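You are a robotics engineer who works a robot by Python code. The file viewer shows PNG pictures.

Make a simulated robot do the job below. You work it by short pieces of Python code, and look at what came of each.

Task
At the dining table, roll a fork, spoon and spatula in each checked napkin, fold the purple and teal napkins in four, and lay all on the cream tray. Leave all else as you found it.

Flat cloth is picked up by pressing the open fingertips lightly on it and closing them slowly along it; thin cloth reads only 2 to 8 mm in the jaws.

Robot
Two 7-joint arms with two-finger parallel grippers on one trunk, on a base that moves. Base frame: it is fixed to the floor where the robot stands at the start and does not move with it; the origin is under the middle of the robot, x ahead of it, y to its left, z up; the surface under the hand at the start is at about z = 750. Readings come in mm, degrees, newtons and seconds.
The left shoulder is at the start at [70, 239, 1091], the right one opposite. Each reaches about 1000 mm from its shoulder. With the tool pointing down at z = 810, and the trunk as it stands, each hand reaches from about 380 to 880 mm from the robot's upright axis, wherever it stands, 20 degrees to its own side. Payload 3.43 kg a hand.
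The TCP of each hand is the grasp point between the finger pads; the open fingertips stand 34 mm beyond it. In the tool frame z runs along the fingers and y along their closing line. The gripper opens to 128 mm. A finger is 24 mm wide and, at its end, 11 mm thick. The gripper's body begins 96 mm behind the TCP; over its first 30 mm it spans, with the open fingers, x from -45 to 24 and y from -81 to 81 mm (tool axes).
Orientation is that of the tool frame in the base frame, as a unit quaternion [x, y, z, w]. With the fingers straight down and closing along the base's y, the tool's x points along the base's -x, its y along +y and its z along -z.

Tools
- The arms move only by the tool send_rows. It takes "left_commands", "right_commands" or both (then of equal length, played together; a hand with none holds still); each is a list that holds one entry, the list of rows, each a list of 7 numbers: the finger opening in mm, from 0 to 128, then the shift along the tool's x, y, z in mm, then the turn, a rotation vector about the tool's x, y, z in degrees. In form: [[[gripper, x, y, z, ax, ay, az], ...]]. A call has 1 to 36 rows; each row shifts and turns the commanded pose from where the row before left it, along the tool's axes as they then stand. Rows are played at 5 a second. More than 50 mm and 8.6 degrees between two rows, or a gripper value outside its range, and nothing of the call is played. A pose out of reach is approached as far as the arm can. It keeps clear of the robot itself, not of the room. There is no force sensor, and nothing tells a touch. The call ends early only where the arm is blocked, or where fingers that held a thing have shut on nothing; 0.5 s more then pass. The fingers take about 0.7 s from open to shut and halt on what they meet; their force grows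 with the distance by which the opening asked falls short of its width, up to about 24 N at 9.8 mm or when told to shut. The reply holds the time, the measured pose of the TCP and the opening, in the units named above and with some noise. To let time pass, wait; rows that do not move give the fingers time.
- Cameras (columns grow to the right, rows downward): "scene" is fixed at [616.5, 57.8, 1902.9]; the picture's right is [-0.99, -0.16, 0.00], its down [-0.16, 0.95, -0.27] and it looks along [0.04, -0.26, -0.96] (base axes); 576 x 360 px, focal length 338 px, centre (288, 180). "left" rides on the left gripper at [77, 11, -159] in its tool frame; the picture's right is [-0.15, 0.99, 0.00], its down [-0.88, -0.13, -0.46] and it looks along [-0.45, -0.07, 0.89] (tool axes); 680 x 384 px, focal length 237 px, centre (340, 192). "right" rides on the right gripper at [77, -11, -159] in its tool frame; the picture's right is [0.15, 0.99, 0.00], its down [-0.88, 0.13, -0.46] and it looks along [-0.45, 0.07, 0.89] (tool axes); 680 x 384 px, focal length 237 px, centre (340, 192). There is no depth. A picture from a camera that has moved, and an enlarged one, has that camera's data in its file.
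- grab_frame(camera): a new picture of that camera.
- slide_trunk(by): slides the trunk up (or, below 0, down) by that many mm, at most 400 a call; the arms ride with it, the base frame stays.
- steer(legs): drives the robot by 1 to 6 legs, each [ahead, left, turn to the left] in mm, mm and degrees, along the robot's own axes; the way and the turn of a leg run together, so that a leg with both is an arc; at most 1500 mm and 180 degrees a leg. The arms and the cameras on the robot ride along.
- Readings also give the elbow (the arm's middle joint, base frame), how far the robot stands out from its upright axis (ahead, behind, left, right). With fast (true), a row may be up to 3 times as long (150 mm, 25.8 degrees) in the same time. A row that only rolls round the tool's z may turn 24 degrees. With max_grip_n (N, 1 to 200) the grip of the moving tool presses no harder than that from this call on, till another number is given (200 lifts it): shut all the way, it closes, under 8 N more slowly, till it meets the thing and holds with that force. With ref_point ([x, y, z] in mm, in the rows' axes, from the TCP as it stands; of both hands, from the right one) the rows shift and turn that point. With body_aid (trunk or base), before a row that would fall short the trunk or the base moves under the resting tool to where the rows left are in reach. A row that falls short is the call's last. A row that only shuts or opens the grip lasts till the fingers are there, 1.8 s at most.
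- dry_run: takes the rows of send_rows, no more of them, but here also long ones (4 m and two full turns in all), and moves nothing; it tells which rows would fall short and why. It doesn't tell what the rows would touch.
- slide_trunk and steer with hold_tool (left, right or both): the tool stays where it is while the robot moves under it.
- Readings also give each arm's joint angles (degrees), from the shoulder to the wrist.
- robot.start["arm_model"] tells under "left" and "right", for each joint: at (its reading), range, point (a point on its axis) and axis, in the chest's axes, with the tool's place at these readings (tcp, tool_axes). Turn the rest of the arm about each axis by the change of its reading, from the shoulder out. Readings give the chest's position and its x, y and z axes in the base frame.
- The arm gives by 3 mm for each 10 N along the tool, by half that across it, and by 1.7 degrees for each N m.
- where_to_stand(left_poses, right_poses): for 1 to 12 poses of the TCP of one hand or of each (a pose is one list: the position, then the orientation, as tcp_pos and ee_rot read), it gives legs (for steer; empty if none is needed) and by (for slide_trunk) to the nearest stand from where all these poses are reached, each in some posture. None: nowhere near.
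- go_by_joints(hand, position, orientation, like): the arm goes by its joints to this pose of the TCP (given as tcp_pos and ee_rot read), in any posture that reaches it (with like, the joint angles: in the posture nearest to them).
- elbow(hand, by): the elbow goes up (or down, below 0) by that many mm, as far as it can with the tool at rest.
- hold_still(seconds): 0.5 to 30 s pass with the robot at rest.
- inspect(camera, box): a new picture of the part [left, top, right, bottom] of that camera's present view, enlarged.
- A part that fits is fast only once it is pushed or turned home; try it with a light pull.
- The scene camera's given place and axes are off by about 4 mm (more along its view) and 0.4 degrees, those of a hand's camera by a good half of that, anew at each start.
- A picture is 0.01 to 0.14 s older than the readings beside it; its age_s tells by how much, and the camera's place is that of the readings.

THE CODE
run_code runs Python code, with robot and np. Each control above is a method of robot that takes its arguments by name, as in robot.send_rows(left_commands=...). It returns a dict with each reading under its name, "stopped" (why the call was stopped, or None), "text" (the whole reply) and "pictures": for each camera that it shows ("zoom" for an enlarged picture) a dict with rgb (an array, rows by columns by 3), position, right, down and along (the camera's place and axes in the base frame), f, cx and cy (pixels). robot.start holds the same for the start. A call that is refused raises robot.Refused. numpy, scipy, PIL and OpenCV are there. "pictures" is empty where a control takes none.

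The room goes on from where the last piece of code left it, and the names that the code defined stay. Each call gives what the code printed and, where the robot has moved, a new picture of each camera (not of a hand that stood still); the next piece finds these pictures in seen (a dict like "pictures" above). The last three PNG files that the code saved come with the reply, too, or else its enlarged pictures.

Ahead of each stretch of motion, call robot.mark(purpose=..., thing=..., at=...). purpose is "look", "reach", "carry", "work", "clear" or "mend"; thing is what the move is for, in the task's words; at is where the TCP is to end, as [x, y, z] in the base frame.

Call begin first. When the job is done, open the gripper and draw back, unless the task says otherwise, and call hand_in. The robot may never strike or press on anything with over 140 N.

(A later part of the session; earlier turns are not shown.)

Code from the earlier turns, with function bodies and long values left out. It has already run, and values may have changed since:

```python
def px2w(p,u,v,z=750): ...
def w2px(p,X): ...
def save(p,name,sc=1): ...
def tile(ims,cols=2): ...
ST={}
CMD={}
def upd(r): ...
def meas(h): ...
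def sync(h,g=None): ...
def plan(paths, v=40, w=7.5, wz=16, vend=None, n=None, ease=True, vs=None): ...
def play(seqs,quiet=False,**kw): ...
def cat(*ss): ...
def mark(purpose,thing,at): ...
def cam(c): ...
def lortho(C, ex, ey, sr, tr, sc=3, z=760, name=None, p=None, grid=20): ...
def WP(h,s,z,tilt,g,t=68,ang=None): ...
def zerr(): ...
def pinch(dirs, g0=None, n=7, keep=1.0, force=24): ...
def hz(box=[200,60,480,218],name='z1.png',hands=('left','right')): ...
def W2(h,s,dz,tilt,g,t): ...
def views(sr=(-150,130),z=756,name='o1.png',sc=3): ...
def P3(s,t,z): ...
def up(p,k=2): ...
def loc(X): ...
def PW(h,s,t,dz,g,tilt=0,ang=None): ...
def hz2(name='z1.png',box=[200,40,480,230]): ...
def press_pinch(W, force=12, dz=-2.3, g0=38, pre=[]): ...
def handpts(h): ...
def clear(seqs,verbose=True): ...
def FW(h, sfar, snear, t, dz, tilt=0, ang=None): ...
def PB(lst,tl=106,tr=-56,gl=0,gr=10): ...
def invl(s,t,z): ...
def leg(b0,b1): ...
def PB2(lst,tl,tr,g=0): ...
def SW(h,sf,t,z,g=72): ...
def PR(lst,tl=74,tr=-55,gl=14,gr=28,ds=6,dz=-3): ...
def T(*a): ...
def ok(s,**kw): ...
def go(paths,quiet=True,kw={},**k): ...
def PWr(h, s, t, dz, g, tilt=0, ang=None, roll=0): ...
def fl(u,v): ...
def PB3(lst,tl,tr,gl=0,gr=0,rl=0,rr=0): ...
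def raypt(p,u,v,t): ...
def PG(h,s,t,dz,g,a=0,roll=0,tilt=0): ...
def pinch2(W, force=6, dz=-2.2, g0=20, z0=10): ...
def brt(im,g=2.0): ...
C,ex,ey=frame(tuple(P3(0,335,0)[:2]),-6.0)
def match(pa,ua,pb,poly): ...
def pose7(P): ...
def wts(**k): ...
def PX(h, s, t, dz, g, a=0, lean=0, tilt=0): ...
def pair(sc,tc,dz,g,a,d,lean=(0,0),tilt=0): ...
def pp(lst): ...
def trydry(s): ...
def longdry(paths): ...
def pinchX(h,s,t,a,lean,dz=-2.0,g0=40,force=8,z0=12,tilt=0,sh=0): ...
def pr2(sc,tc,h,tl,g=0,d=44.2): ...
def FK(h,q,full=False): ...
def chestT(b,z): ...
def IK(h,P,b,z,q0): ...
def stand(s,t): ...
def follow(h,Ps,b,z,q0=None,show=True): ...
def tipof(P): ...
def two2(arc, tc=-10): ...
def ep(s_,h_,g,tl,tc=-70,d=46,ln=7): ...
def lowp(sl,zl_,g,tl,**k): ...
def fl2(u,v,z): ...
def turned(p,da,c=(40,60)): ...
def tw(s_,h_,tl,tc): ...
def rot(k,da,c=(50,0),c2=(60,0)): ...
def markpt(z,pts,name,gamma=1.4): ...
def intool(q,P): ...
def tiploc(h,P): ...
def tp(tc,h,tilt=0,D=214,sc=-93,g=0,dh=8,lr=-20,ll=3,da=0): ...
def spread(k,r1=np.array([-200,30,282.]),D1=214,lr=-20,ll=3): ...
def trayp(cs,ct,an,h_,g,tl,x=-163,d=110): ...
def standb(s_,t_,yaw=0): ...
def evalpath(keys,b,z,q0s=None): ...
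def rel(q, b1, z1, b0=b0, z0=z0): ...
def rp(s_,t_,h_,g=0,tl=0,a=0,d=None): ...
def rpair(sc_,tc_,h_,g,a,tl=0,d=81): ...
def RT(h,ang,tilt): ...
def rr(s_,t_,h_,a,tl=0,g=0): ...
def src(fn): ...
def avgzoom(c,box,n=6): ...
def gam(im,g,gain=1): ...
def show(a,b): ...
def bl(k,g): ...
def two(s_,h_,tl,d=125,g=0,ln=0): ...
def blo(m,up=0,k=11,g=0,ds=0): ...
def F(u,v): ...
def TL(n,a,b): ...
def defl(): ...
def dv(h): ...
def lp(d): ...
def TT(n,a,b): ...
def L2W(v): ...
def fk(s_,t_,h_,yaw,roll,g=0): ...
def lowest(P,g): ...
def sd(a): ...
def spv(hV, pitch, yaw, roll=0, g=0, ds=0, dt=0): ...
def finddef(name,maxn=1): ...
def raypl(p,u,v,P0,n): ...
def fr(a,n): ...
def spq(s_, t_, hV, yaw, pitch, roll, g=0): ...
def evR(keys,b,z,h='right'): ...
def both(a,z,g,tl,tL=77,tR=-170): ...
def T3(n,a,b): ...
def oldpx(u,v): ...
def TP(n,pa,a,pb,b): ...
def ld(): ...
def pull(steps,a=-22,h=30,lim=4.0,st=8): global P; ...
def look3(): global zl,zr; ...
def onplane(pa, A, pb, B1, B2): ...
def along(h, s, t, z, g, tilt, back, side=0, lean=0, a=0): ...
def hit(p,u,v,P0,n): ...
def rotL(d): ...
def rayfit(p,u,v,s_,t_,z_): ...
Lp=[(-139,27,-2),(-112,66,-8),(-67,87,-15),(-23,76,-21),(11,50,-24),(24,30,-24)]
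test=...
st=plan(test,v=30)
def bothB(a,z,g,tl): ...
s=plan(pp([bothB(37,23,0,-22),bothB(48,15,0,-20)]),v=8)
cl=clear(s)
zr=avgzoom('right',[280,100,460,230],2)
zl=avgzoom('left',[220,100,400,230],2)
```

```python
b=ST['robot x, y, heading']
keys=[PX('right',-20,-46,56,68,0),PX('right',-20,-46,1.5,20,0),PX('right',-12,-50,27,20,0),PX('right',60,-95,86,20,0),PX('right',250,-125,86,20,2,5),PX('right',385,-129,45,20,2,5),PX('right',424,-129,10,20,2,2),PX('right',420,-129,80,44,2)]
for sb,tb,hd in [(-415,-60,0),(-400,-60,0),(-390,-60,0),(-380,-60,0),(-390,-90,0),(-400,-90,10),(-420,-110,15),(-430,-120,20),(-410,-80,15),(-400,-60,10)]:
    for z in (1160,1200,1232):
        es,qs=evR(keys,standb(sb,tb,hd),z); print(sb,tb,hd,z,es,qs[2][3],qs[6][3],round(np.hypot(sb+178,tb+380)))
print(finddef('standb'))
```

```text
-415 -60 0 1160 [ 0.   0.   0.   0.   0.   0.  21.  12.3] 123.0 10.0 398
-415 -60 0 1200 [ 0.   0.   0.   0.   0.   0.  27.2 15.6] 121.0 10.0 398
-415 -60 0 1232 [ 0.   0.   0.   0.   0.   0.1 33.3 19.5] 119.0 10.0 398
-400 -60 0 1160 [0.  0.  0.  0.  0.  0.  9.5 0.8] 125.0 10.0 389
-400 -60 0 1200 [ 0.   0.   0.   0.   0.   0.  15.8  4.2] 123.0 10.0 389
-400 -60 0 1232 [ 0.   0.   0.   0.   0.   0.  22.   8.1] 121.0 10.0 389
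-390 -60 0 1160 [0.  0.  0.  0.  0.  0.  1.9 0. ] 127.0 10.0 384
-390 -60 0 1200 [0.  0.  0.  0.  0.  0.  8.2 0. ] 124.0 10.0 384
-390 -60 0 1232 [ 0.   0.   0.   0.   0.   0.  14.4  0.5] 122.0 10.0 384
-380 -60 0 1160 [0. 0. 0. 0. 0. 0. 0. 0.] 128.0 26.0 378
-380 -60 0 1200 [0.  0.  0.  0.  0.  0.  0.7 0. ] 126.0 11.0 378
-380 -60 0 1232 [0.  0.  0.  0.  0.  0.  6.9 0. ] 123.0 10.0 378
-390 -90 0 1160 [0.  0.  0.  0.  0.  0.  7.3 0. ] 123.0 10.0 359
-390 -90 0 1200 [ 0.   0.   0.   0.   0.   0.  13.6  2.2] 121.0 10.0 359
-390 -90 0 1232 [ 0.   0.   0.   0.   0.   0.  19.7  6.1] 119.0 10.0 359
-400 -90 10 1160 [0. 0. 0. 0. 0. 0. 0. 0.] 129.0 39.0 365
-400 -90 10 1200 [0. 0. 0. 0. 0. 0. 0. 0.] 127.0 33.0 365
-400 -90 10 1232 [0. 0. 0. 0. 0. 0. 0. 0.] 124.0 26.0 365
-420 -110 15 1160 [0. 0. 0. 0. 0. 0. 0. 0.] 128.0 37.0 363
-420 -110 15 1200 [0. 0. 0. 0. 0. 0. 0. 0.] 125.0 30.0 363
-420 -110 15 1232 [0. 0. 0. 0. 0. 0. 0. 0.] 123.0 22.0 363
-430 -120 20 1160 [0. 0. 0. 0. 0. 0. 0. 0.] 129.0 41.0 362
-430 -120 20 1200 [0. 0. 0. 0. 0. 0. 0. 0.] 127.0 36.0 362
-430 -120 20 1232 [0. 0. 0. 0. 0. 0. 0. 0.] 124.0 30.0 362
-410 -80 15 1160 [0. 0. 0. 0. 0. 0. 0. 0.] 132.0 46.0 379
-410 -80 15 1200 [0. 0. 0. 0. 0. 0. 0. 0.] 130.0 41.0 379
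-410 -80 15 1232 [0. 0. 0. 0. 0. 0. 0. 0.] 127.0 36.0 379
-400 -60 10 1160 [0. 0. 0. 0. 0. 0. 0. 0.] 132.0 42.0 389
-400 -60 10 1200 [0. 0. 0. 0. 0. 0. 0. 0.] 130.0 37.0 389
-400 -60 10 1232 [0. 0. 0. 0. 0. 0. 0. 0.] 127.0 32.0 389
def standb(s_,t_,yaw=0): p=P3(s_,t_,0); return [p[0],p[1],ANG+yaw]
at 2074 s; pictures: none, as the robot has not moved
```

```python
s=plan(pp([bothB(52,8,0,-19)]),v=5)
s=cat(s,pp([bothB(53,8,10,-19),bothB(57,9,16,-18)]))
ok(s); cl=clear(s); assert cl['left']['pot']>15
mark('work','blue checked napkin',s['left'][-1][0]); play(s,quiet=True)
s=plan({'left':[PX('left',73,77,16,18,0,0,-11),PX('left',66,95,60,24,0,0,-2),PX('left',-40,130,120,30,0),PX('left',-130,125,135,30,-8)],
        'right':[PX('right',74,-172,16,18,0,0,-11),PX('right',72,-167,56,30,0,0,-4),PX('right',6,-92,72,58,0),PX('right',-20,-46,56,68,0)]},vs=[12,22,34,30]); ok(s); cl=clear(s); assert cl['left']['pot']>15
mark('reach','blue checked napkin',PX('right',-20,-46,1.5,68,0)[0]); play(s,quiet=True,max_grip_n=200)
r=robot.steer(legs=[leg(ST['robot x, y, heading'],standb(-418,-105,15))],hold_tool='right'); upd(r); print(r['stopped'],ST['robot x, y, heading'],ST['chest position']); sync('left',30); sync('right',68)
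print(loc(tipof(CMD['left'])),loc(tipof(CMD['right'])),ST['right_joint angles'])
im=lortho(C,ex,ey,(-100,100),(-220,140),3.4,762,'o1.png')
zr=avgzoom('right',[220,40,460,255],2); save(gam(zr['rgb'],0.7,1.4),'a2.png',2)
zl=avgzoom('left',[300,120,500,260],2); save(gam(zl['rgb'],0.7,1.4),'a3.png',2)
```

```text
{'left': {'pot': 24, 'leaves': 68, 'body_z': 105}, 'right': {'pot': 242, 'leaves': 242, 'body_z': 102}}
{'left': {'pot': 24, 'leaves': 72, 'body_z': 115}, 'right': {'pot': 202, 'leaves': 237, 'body_z': 112}}
None [83.1, -369.6, 9.5] [83.6, -368.1, 1232.2]
[-33.1 211.2 137.1] [-22.4 -45.1  54. ] [79.8, 24.0, -108.8, 130.6, 67.4, -79.4, 35.3]
at 2083 s; pictures: scene, right, left, o1.png, a2.png, a3.png
```

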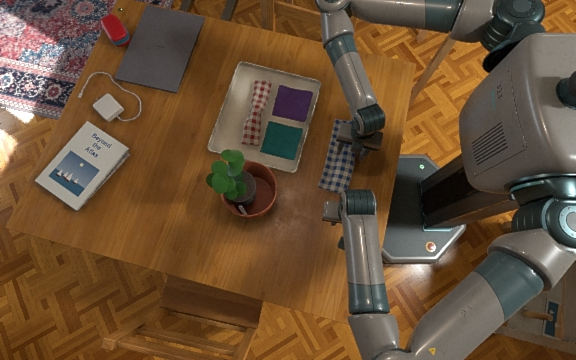

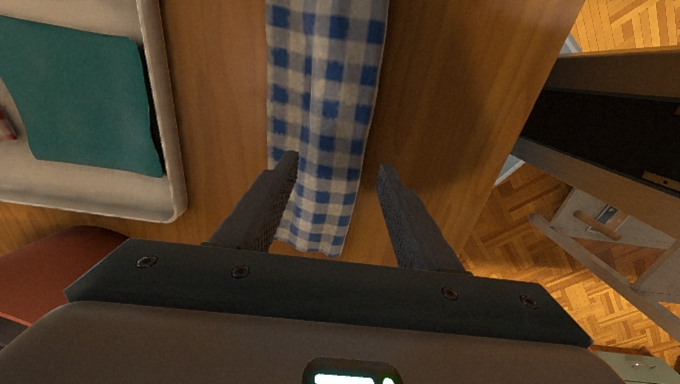

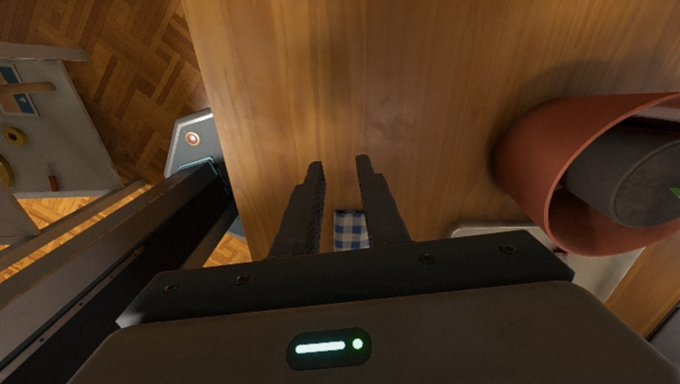

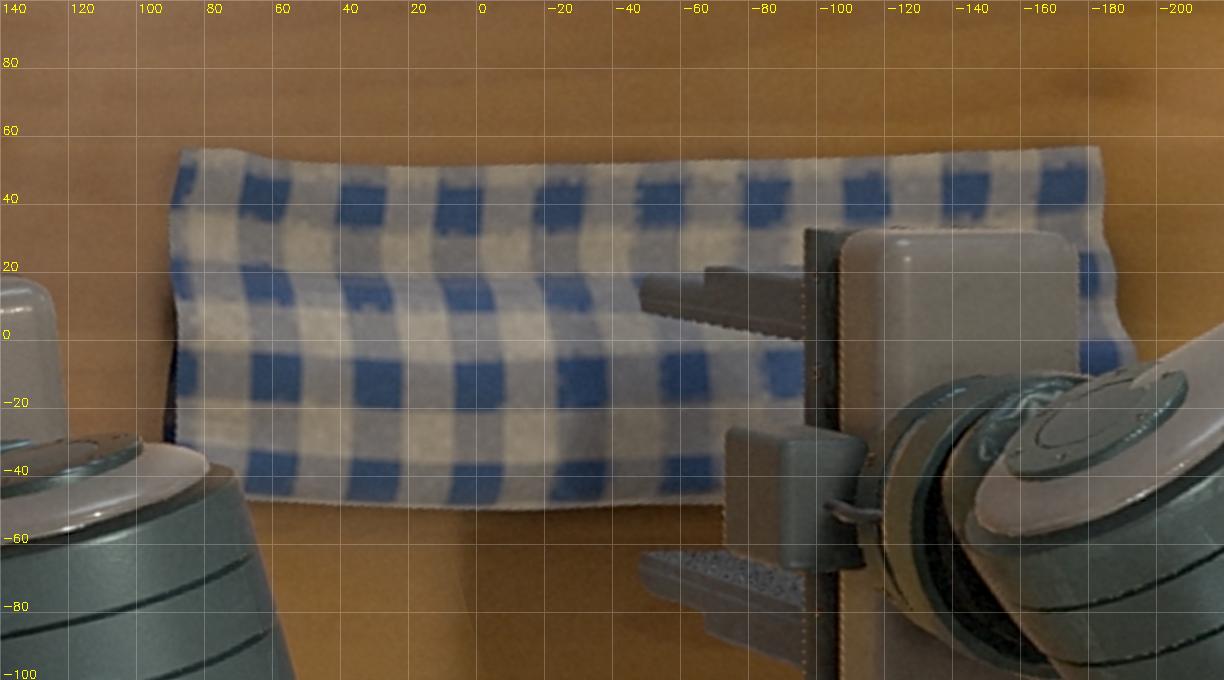

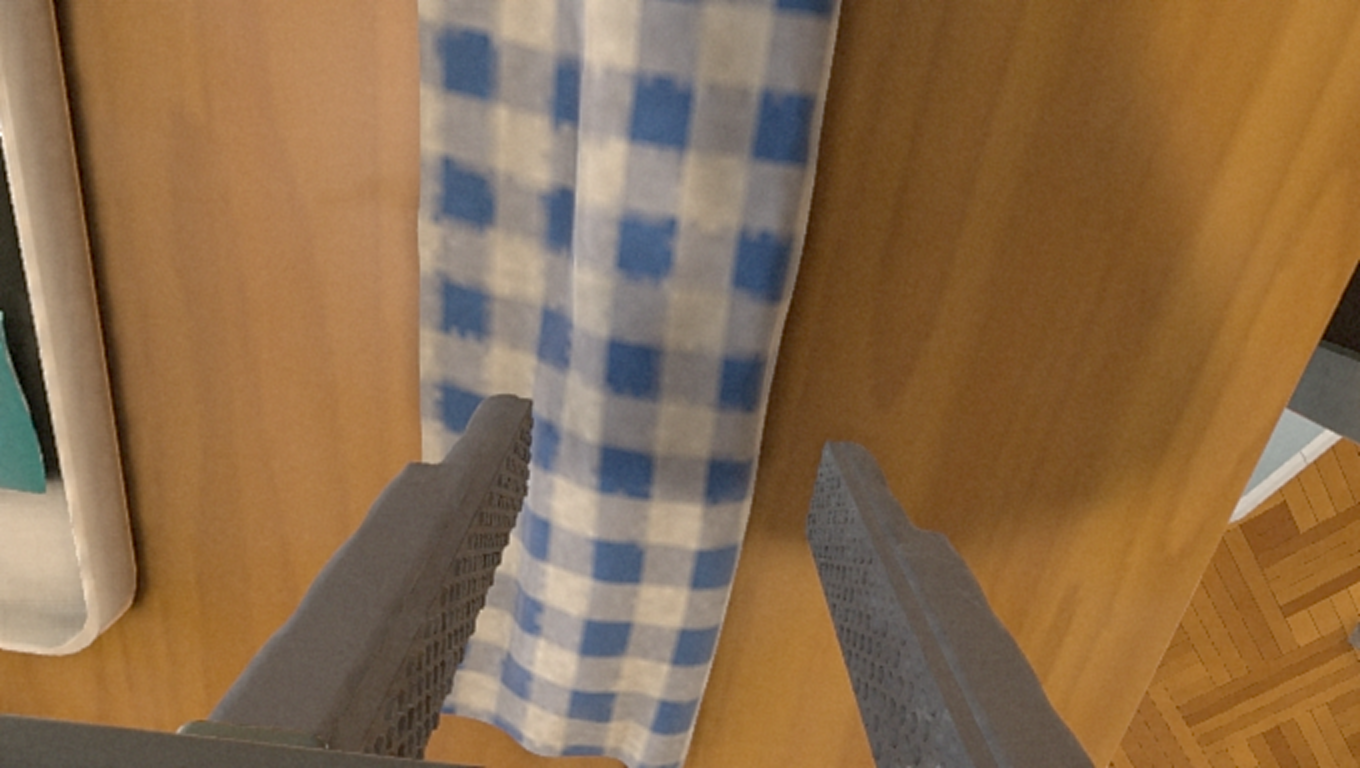

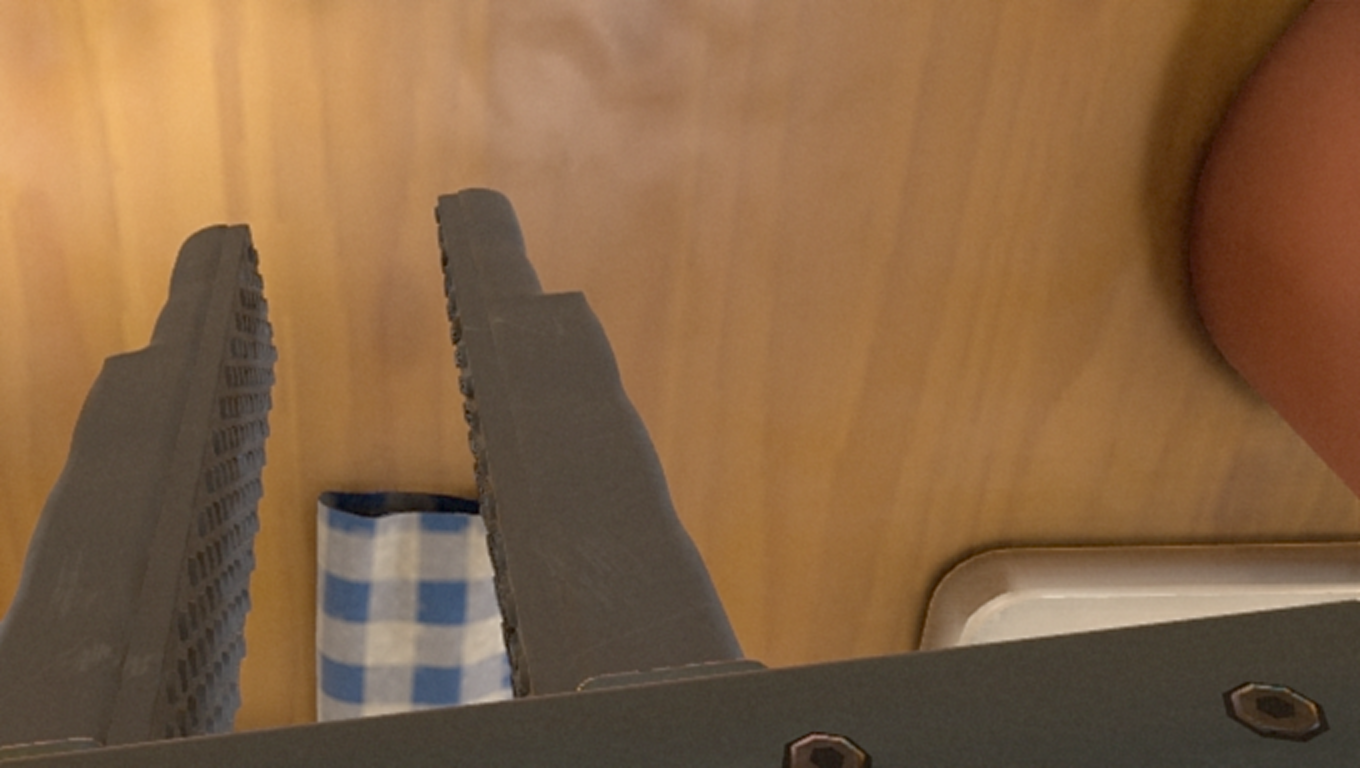

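```python
GS,GT,GA=-17.5,-45,-2.5
test=plan({'right':[PX('right',GS,GT,1.5,70,GA),PX('right',GS+9,-48,27,0,GA),PX('right',12,-60,52,0,-1),PX('right',75,-100,86,0,1),PX('right',250,-125,92,0,2,5),PX('right',340,-128,70,0,2,6),PX('right',385,-129,45,0,2,5),PX('right',426,-129,10,0,2,2),PX('right',422,-129,80,44,2)]},v=42); ok(test); print(len(test['right']))
s=plan({'right':[PX('right',GS,GT,20,70,GA),PX('right',GS,GT,6,70,GA),PX('right',GS,GT,1.8,70,GA)]},vs=[20,9,4]); ok(s)
mark('reach','blue checked napkin',s['right'][-1][0])
play(s,quiet=True); print(zerr()); defl()
zr=avgzoom('right',[230,50,450,230],2); save(gam(zr['rgb'],0.7,1.4),'a2.png',2)
c=w2px(cam('scene'),P3(-10,-50,760))
zs=avgzoom('scene',[c[0]-48,c[1]-30,c[0]+48,c[1]+30],2); save(gam(zs['rgb'],0.7,1.4),'a1.png',2)
```

```text
18
{'left': (np.float64(886.9), np.float64(-0.2)), 'right': (np.float64(750.3), np.float64(0.3))}
left defl s,t,z [ 0.3  0.1 -0.2] rot [0. 0. 0.]
right defl s,t,z [0.4 0.3 0.3] rot [ 0.19  0.31 -0.01]
at 2085 s; pictures: scene, right, a2.png, a1.png
```

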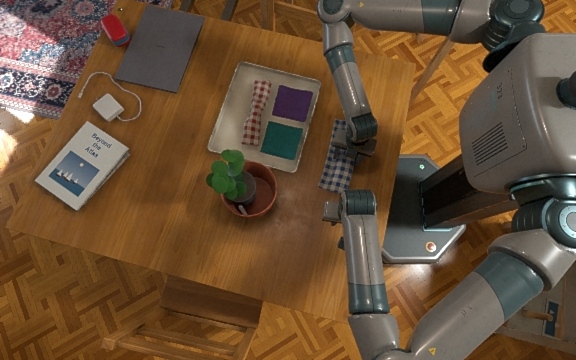

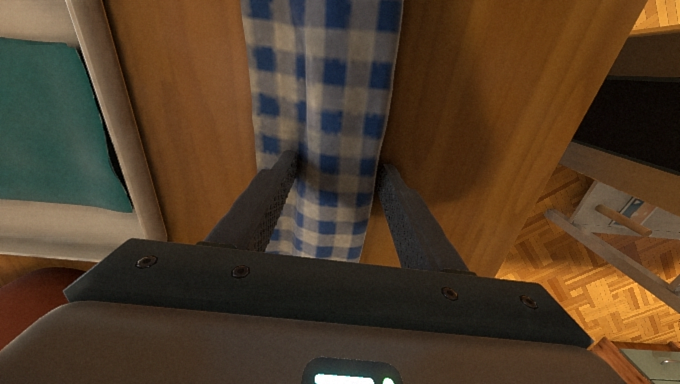

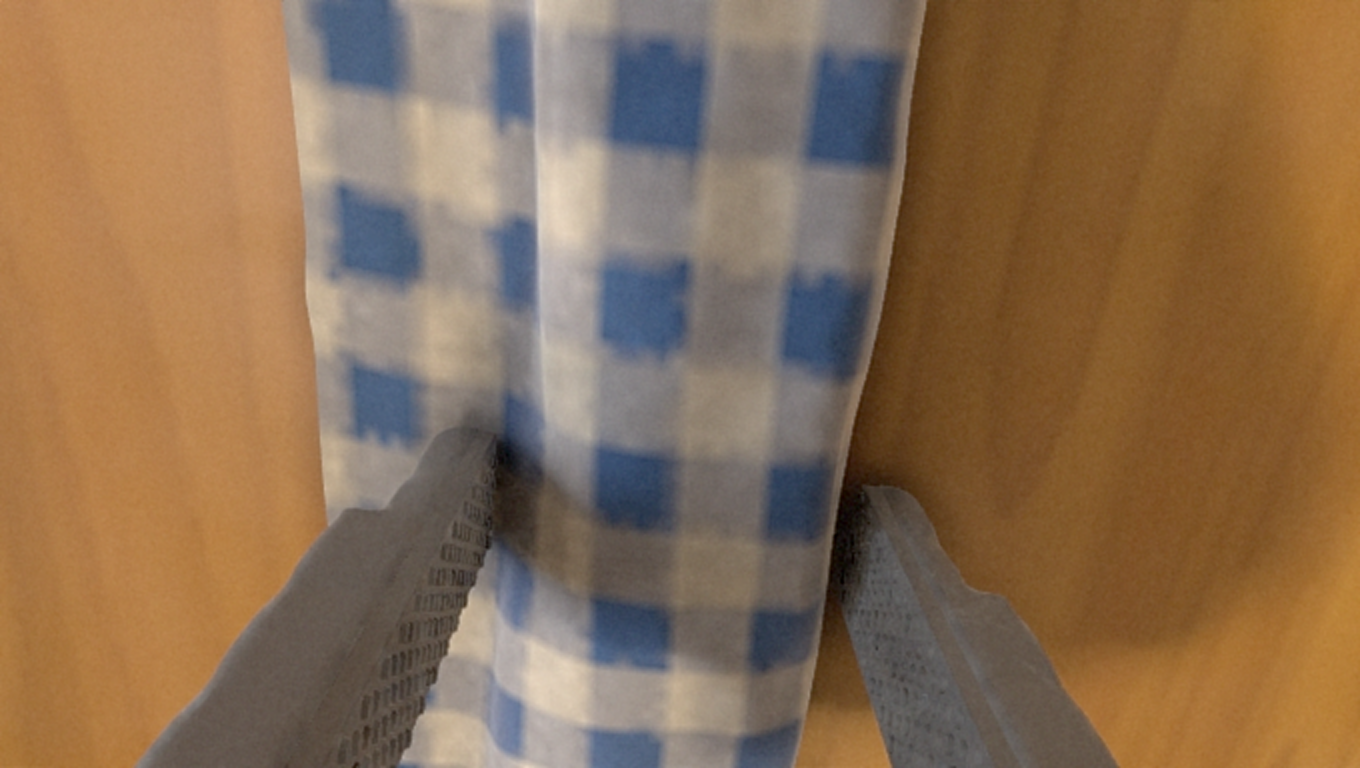

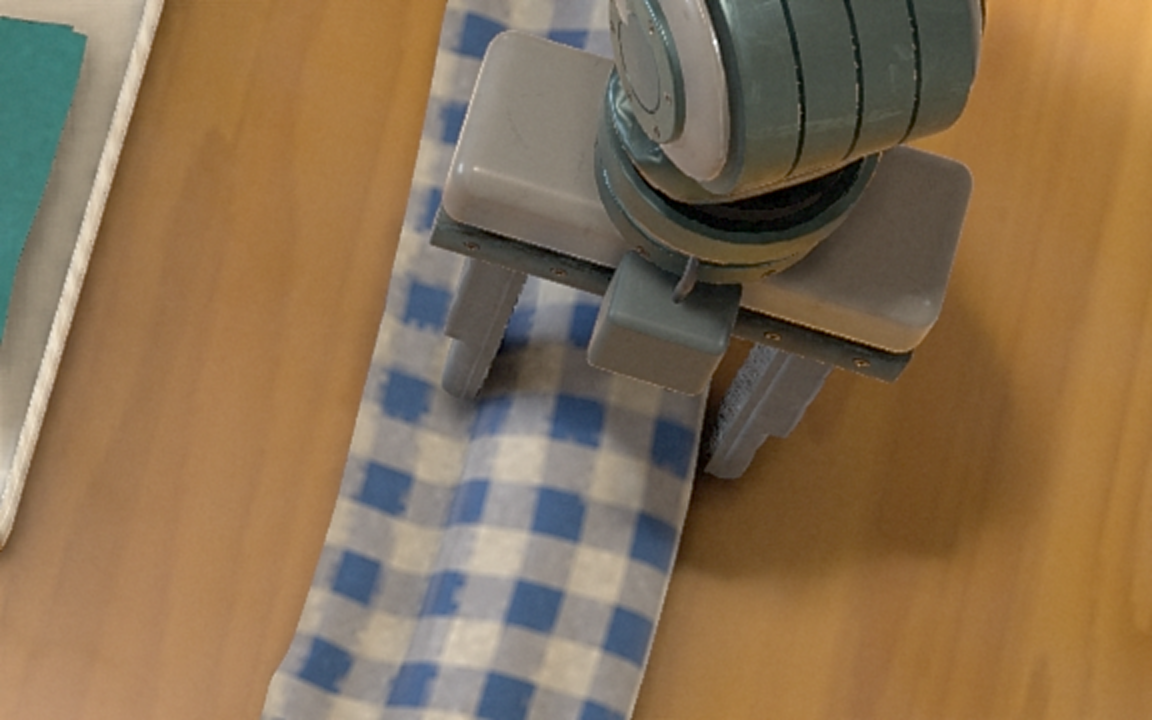

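```python
s=plan({'right':[PX('right',GS-0.5,GT,1.6,0,GA)]},n=1); ok(s)
play(s,quiet=True,max_grip_n=6); print(ST['right_opening'],ST['time'])
for i in range(5):
    a_=ST['right_opening']
    r=robot.hold_still(seconds=0.5); upd(r); print(ST['right_opening'],zerr()['right'])
    if abs(ST['right_opening']-a_)<1.0: break
defl()
zr=avgzoom('right',[230,0,450,230],2); save(gam(zr['rgb'],0.7,1.4),'a2.png',2)
zs=avgzoom('scene',[c[0]-60,c[1]-46,c[0]+60,c[1]+44],2); save(gam(zs['rgb'],0.7,1.4),'a1.png',2)
zl0=avgzoom('left',[310,190,400,255],2); save(gam(zl0['rgb'],0.6,1.5),'a3.png',2)
```

```text
21.1 2088.3
21.1 (np.float64(749.5), np.float64(-0.3))
left defl s,t,z [ 0.3  0.1 -0.2] rot [0. 0. 0.]
right defl s,t,z [ 0.5  0.3 -0.3] rot [-0.15  0.17 -0.01]
at 2089 s; pictures: scene, right, a2.png, a1.png, a3.png
```

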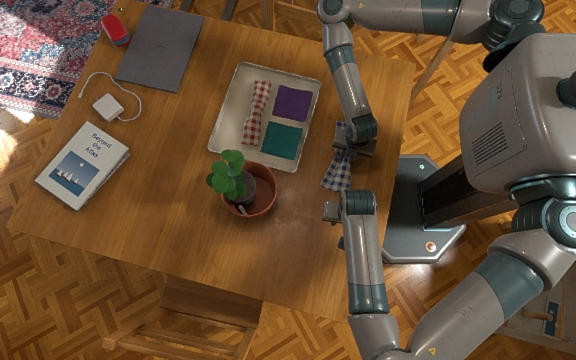

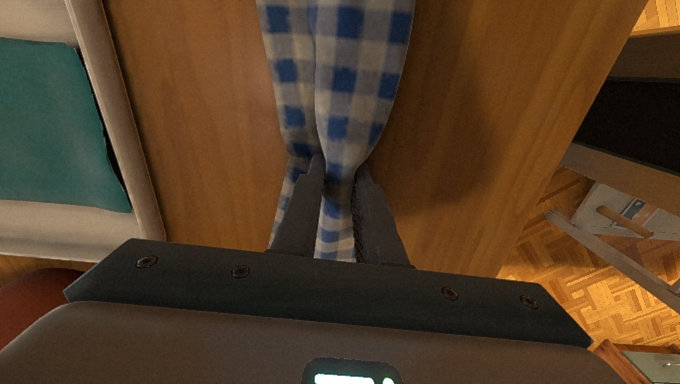

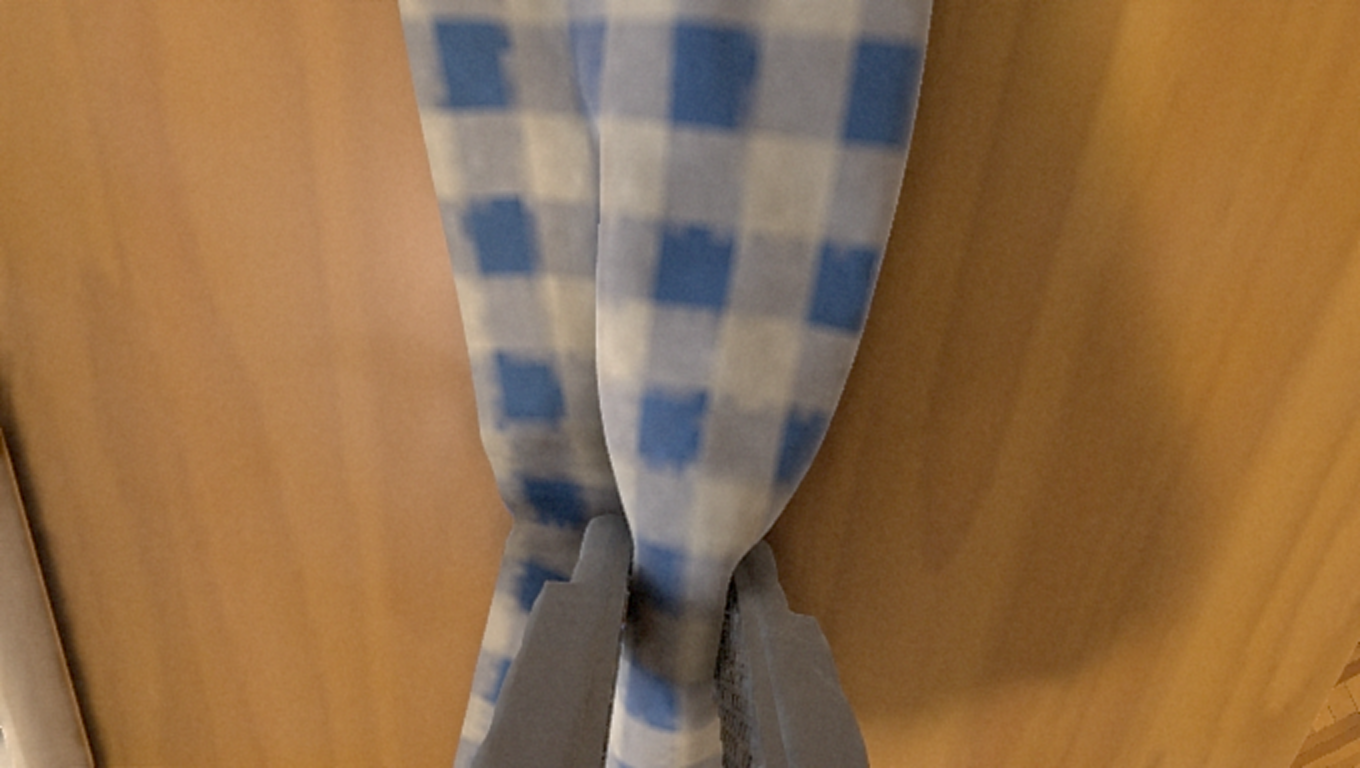

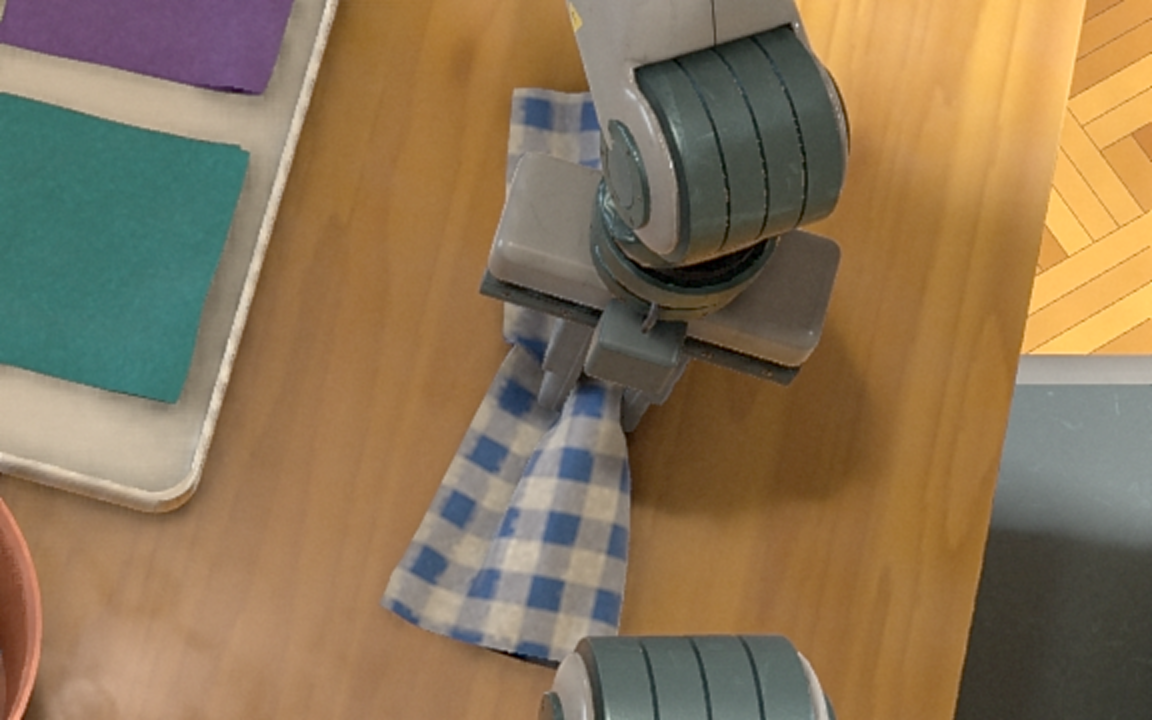

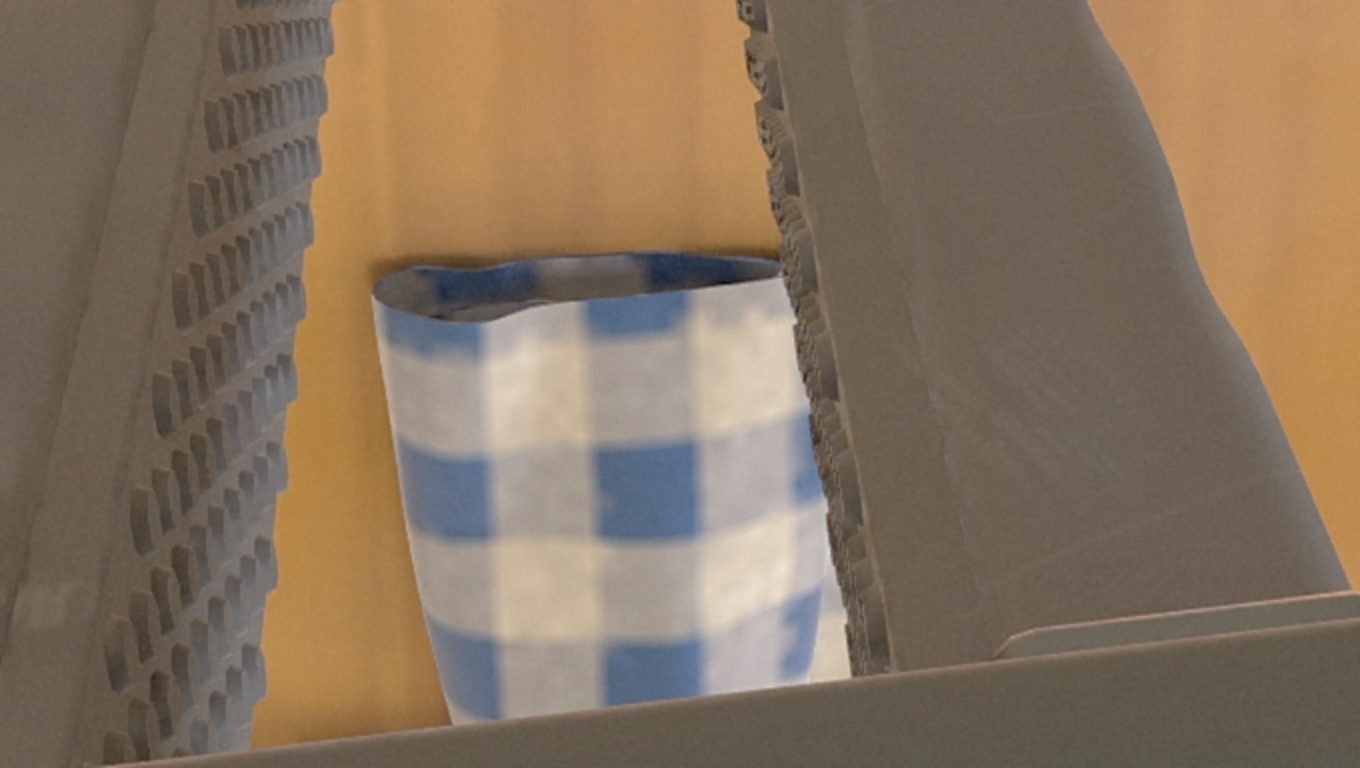

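```python
s=plan({'right':[PX('right',GS+1,-45.5,9,0,GA),PX('right',GS+9,-48,27,0,GA)]},vs=[5,9]); ok(s)
mark('carry','blue checked napkin',PX('right',424,-129,10,0,2)[0])
play(s,quiet=True); print(ST['right_opening'],zerr()['right'])
zr=avgzoom('right',[190,0,490,255],2); save(gam(zr['rgb'],0.7,1.4),'a2.png',2)
zl=avgzoom('left',[310,190,400,255],2); save(tile([gam(zl0['rgb'],0.7,1.4),gam(zl['rgb'],0.7,1.4)]),'a3.png')
zs=avgzoom('scene',[c[0]-60,c[1]-46,c[0]+60,c[1]+44],2); save(gam(zs['rgb'],0.7,1.4),'a1.png',2)
```

```text
21.1 (np.float64(774.6), np.float64(-0.6))
at 2090 s; pictures: scene, right, a2.png, a3.png, a1.png
```

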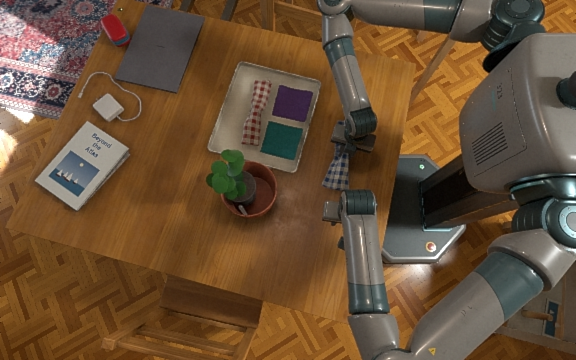

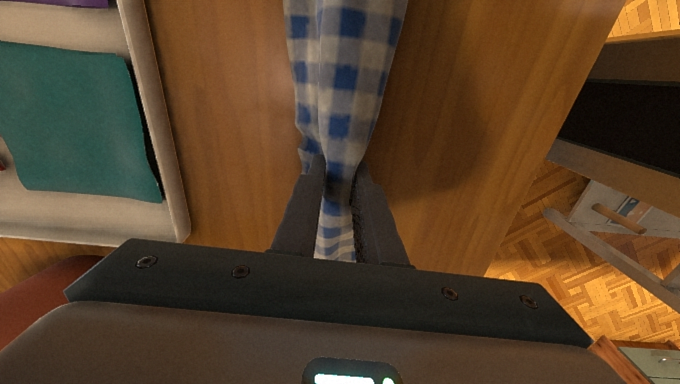

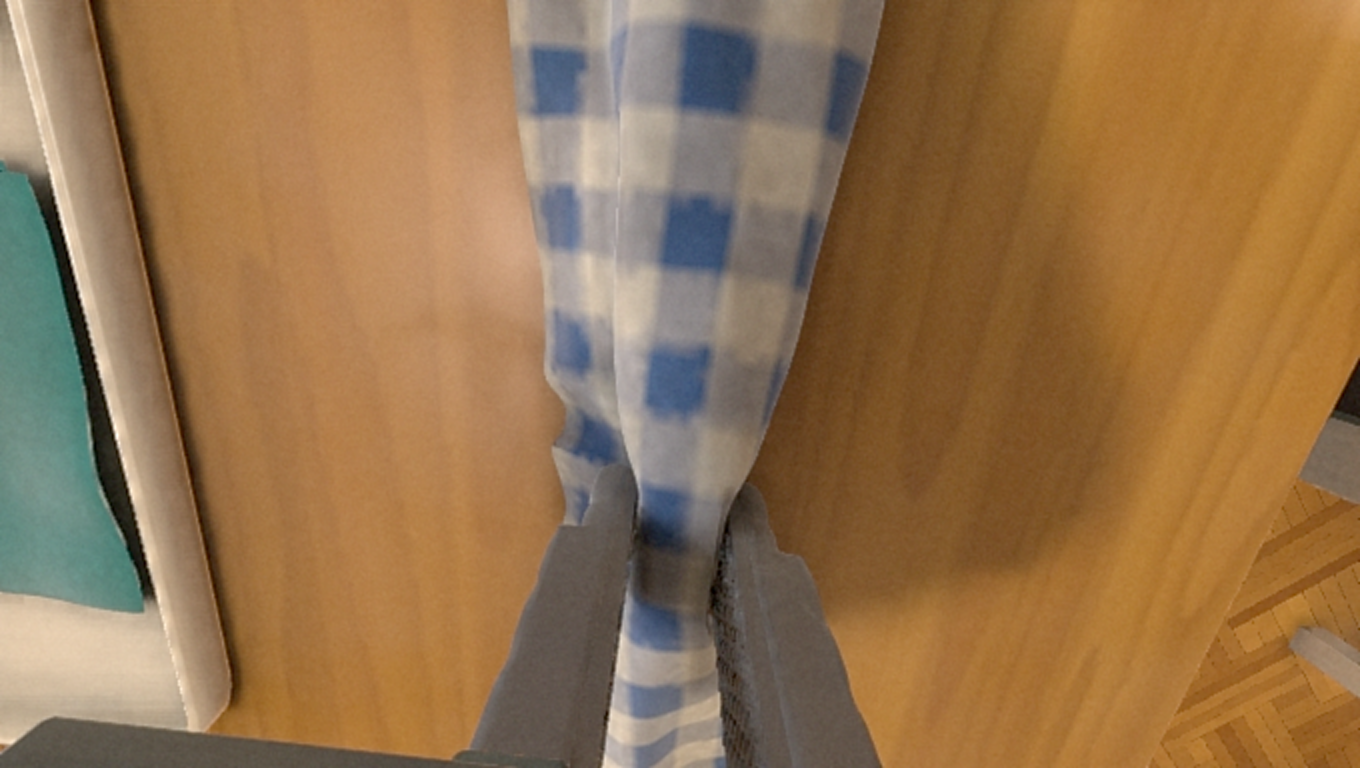

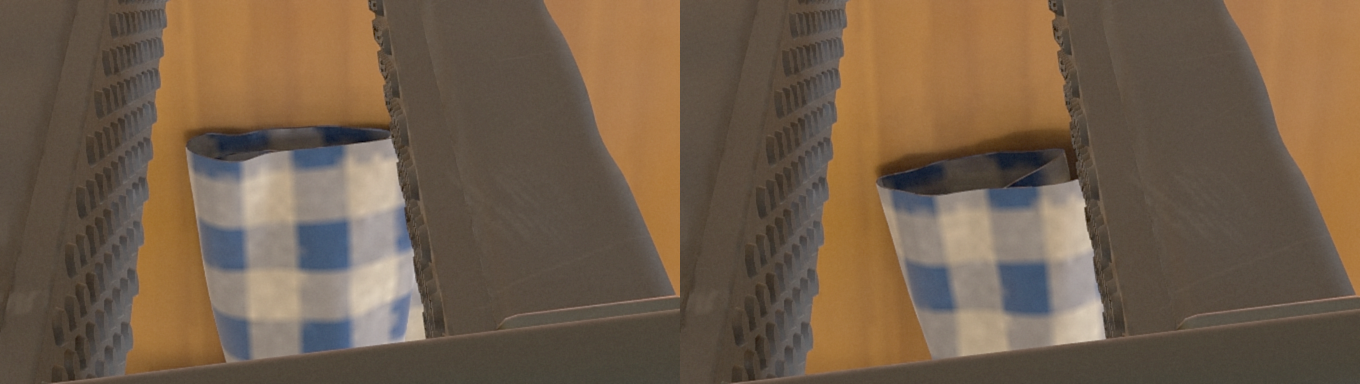

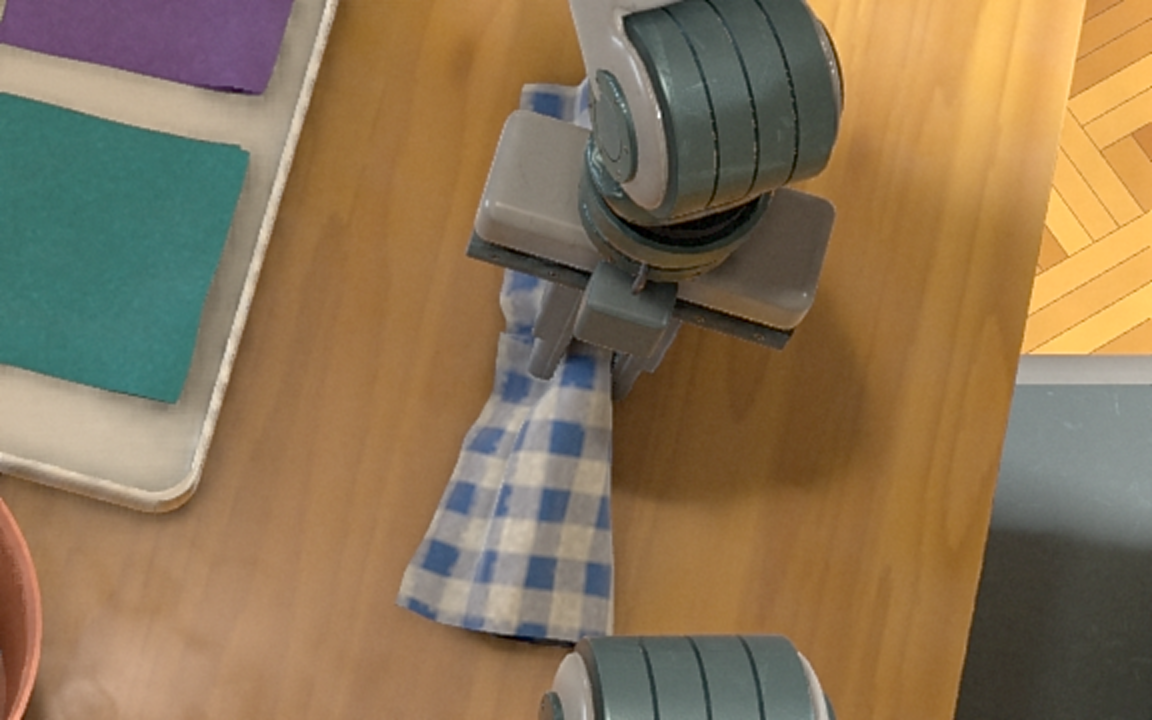

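```python
print(loc(px2w(zl0,648/2,491/2,750+16)))
TP('blue sq now',zl,(694,574),zs,(540,575)); TP('blue sq2 now',zl,(490,572),zs,(598,578)); TP('edge',zl,(668,372),zs,(535,638))
for h in (2,6,10,14): print(h,loc(px2w(zl,394/2,360/2,750+h)).round(),loc(px2w(zl,768/2,298/2,750+h)).round())
print(loc(tipof(meas('right'))))
```

```text
[-16.7  54.9  16. ]
blue sq now [-11.8  56.3  36.4] [0.2 0.2]
blue sq2 now [-38.2  46.5  22.4] [0.6 0.6]
edge [-15.7  82.1  27.9] [1.2 1.2]
2 [-52.  68.   2.] [ 1. 77.  2.]
6 [-52.  71.   6.] [ 0. 79.  6.]
10 [-51.  73.  10.] [-0. 82. 10.]
14 [-51.  76.  14.] [-0. 85. 14.]
[ -8.3 -48.2  24.6]
at 2090 s; pictures: none, as the robot has not moved
```

```python
im=lortho(C,ex,ey,(280,500),(-330,80),3.2,757,'o1.png',grid=10)
s=plan({'right':[PX('right',10,-60,52,0,-1,1),PX('right',75,-100,88,0,1,3)]},vs=[14,20]); ok(s)
play(s,quiet=True); print(ST['right_opening'],zerr()['right'])
zr=avgzoom('right',[190,0,490,255],2); save(gam(zr['rgb'],0.7,1.4),'a2.png',2)
c=w2px(cam('scene'),P3(75,-100,830))
zs=avgzoom('scene',[c[0]-80,c[1]-50,c[0]+80,c[1]+50],2); save(gam(zs['rgb'],0.7,1.4),'a1.png',2)
```

```text
22.8 (np.float64(835.9), np.float64(-0.3))
at 2093 s; pictures: scene, right, o1.png, a2.png, a1.png
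```

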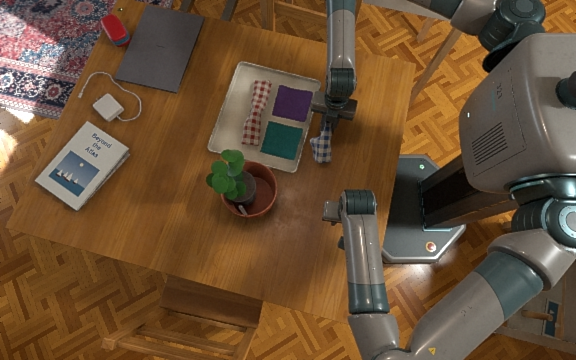

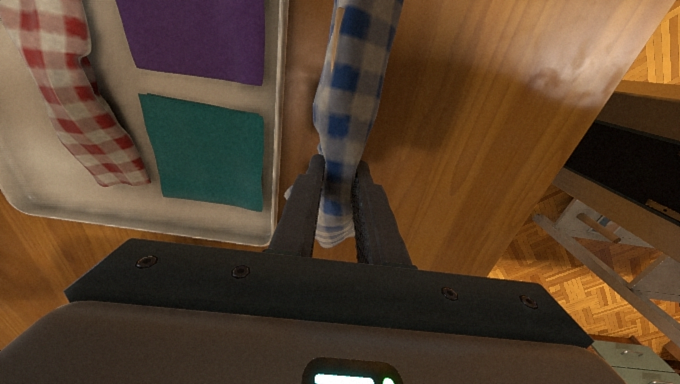

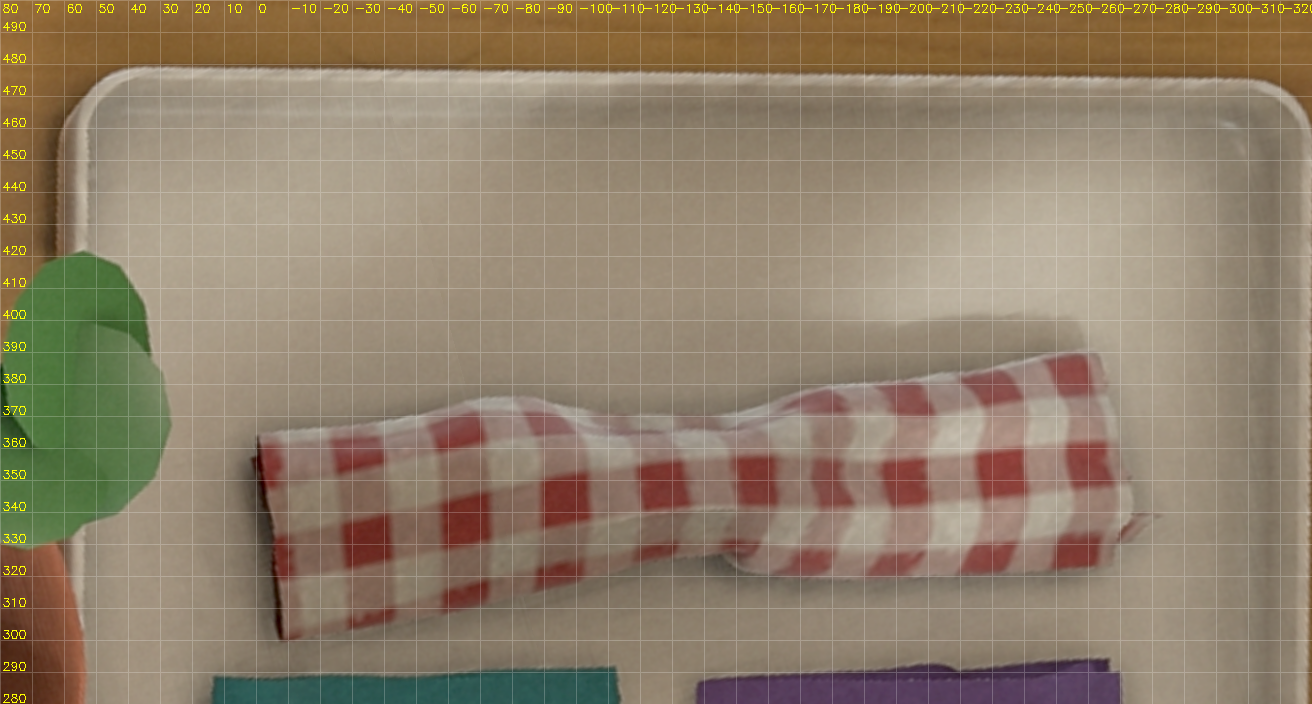

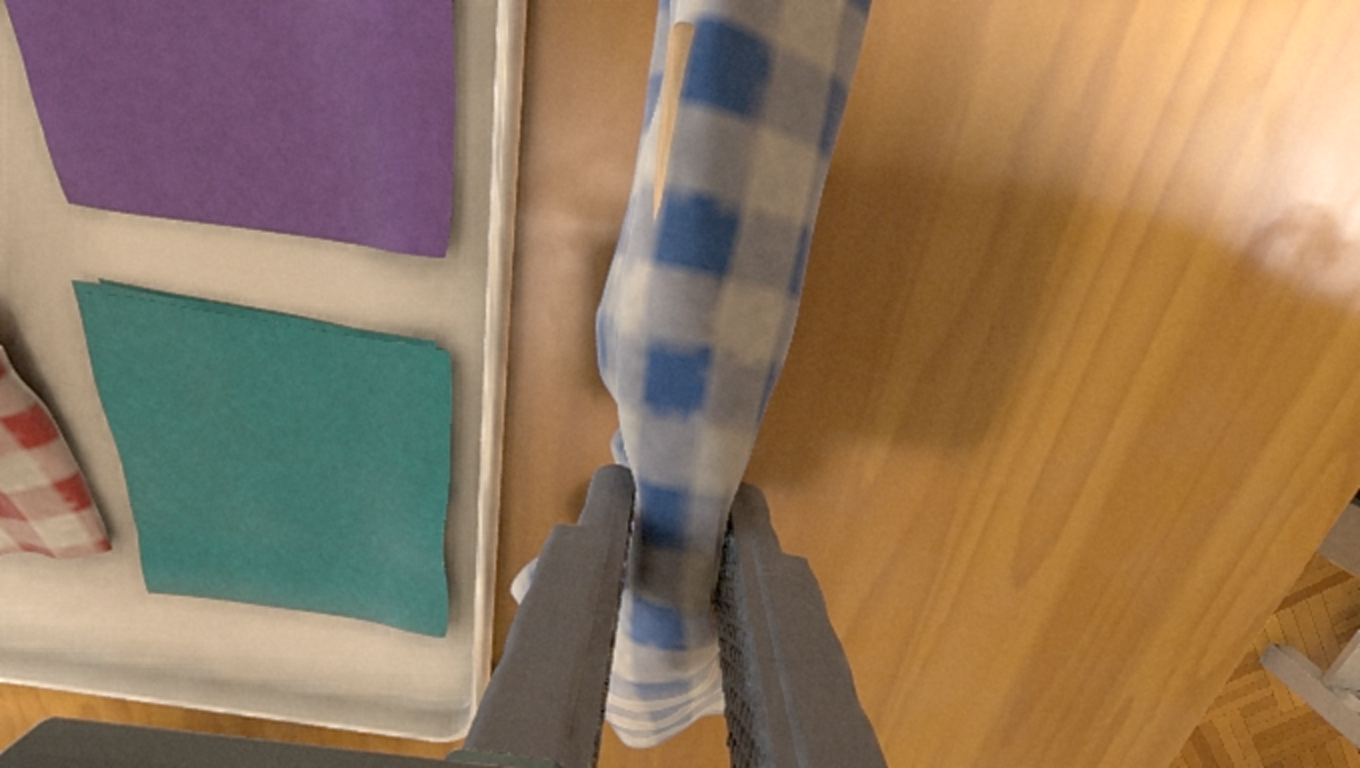

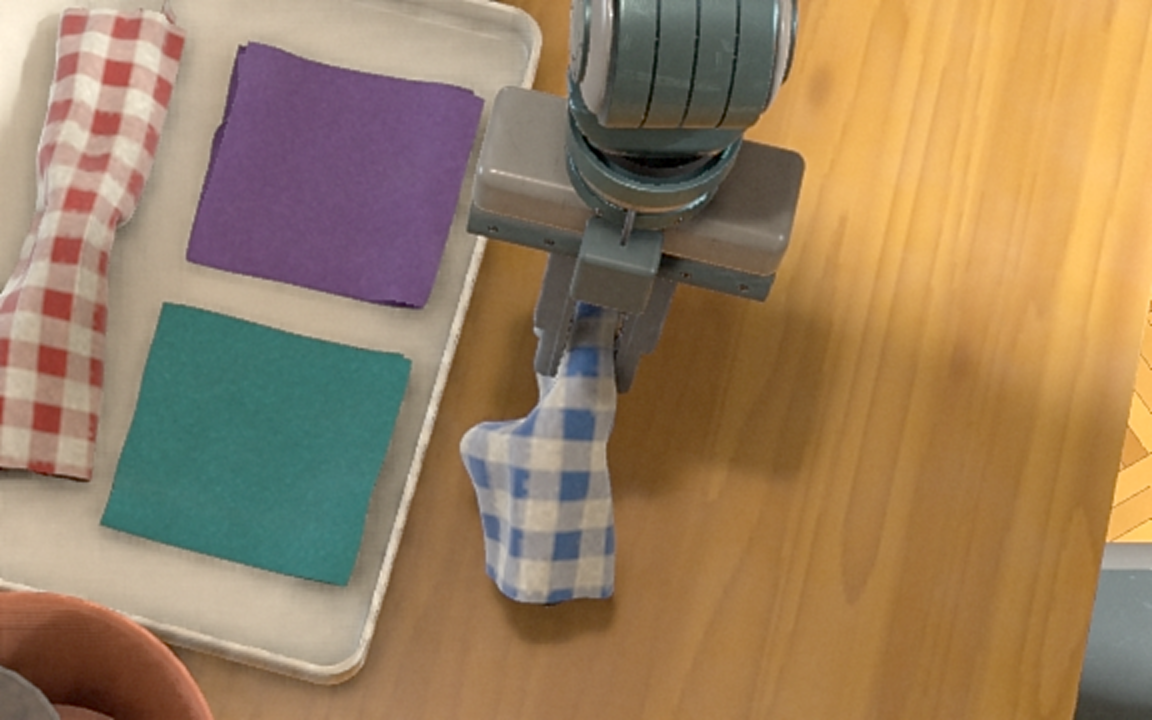

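```python
zr2=avgzoom('right',[290,0,410,70],4); save(gam(zr2['rgb'],0.7,1.4),'a2.png',2)
zl=avgzoom('left',[380,170,520,260],3); save(gam(zl['rgb'],0.65,1.4),'a3.png',2)
zs=avgzoom('scene',[c[0]-40,c[1]-16,c[0]+32,c[1]+38],4); save(gam(zs['rgb'],0.7,1.4),'a1.png',2)
print(ST['right_opening'])
```

```text
22.8
at 2093 s; pictures: a2.png, a3.png, a1.png
```

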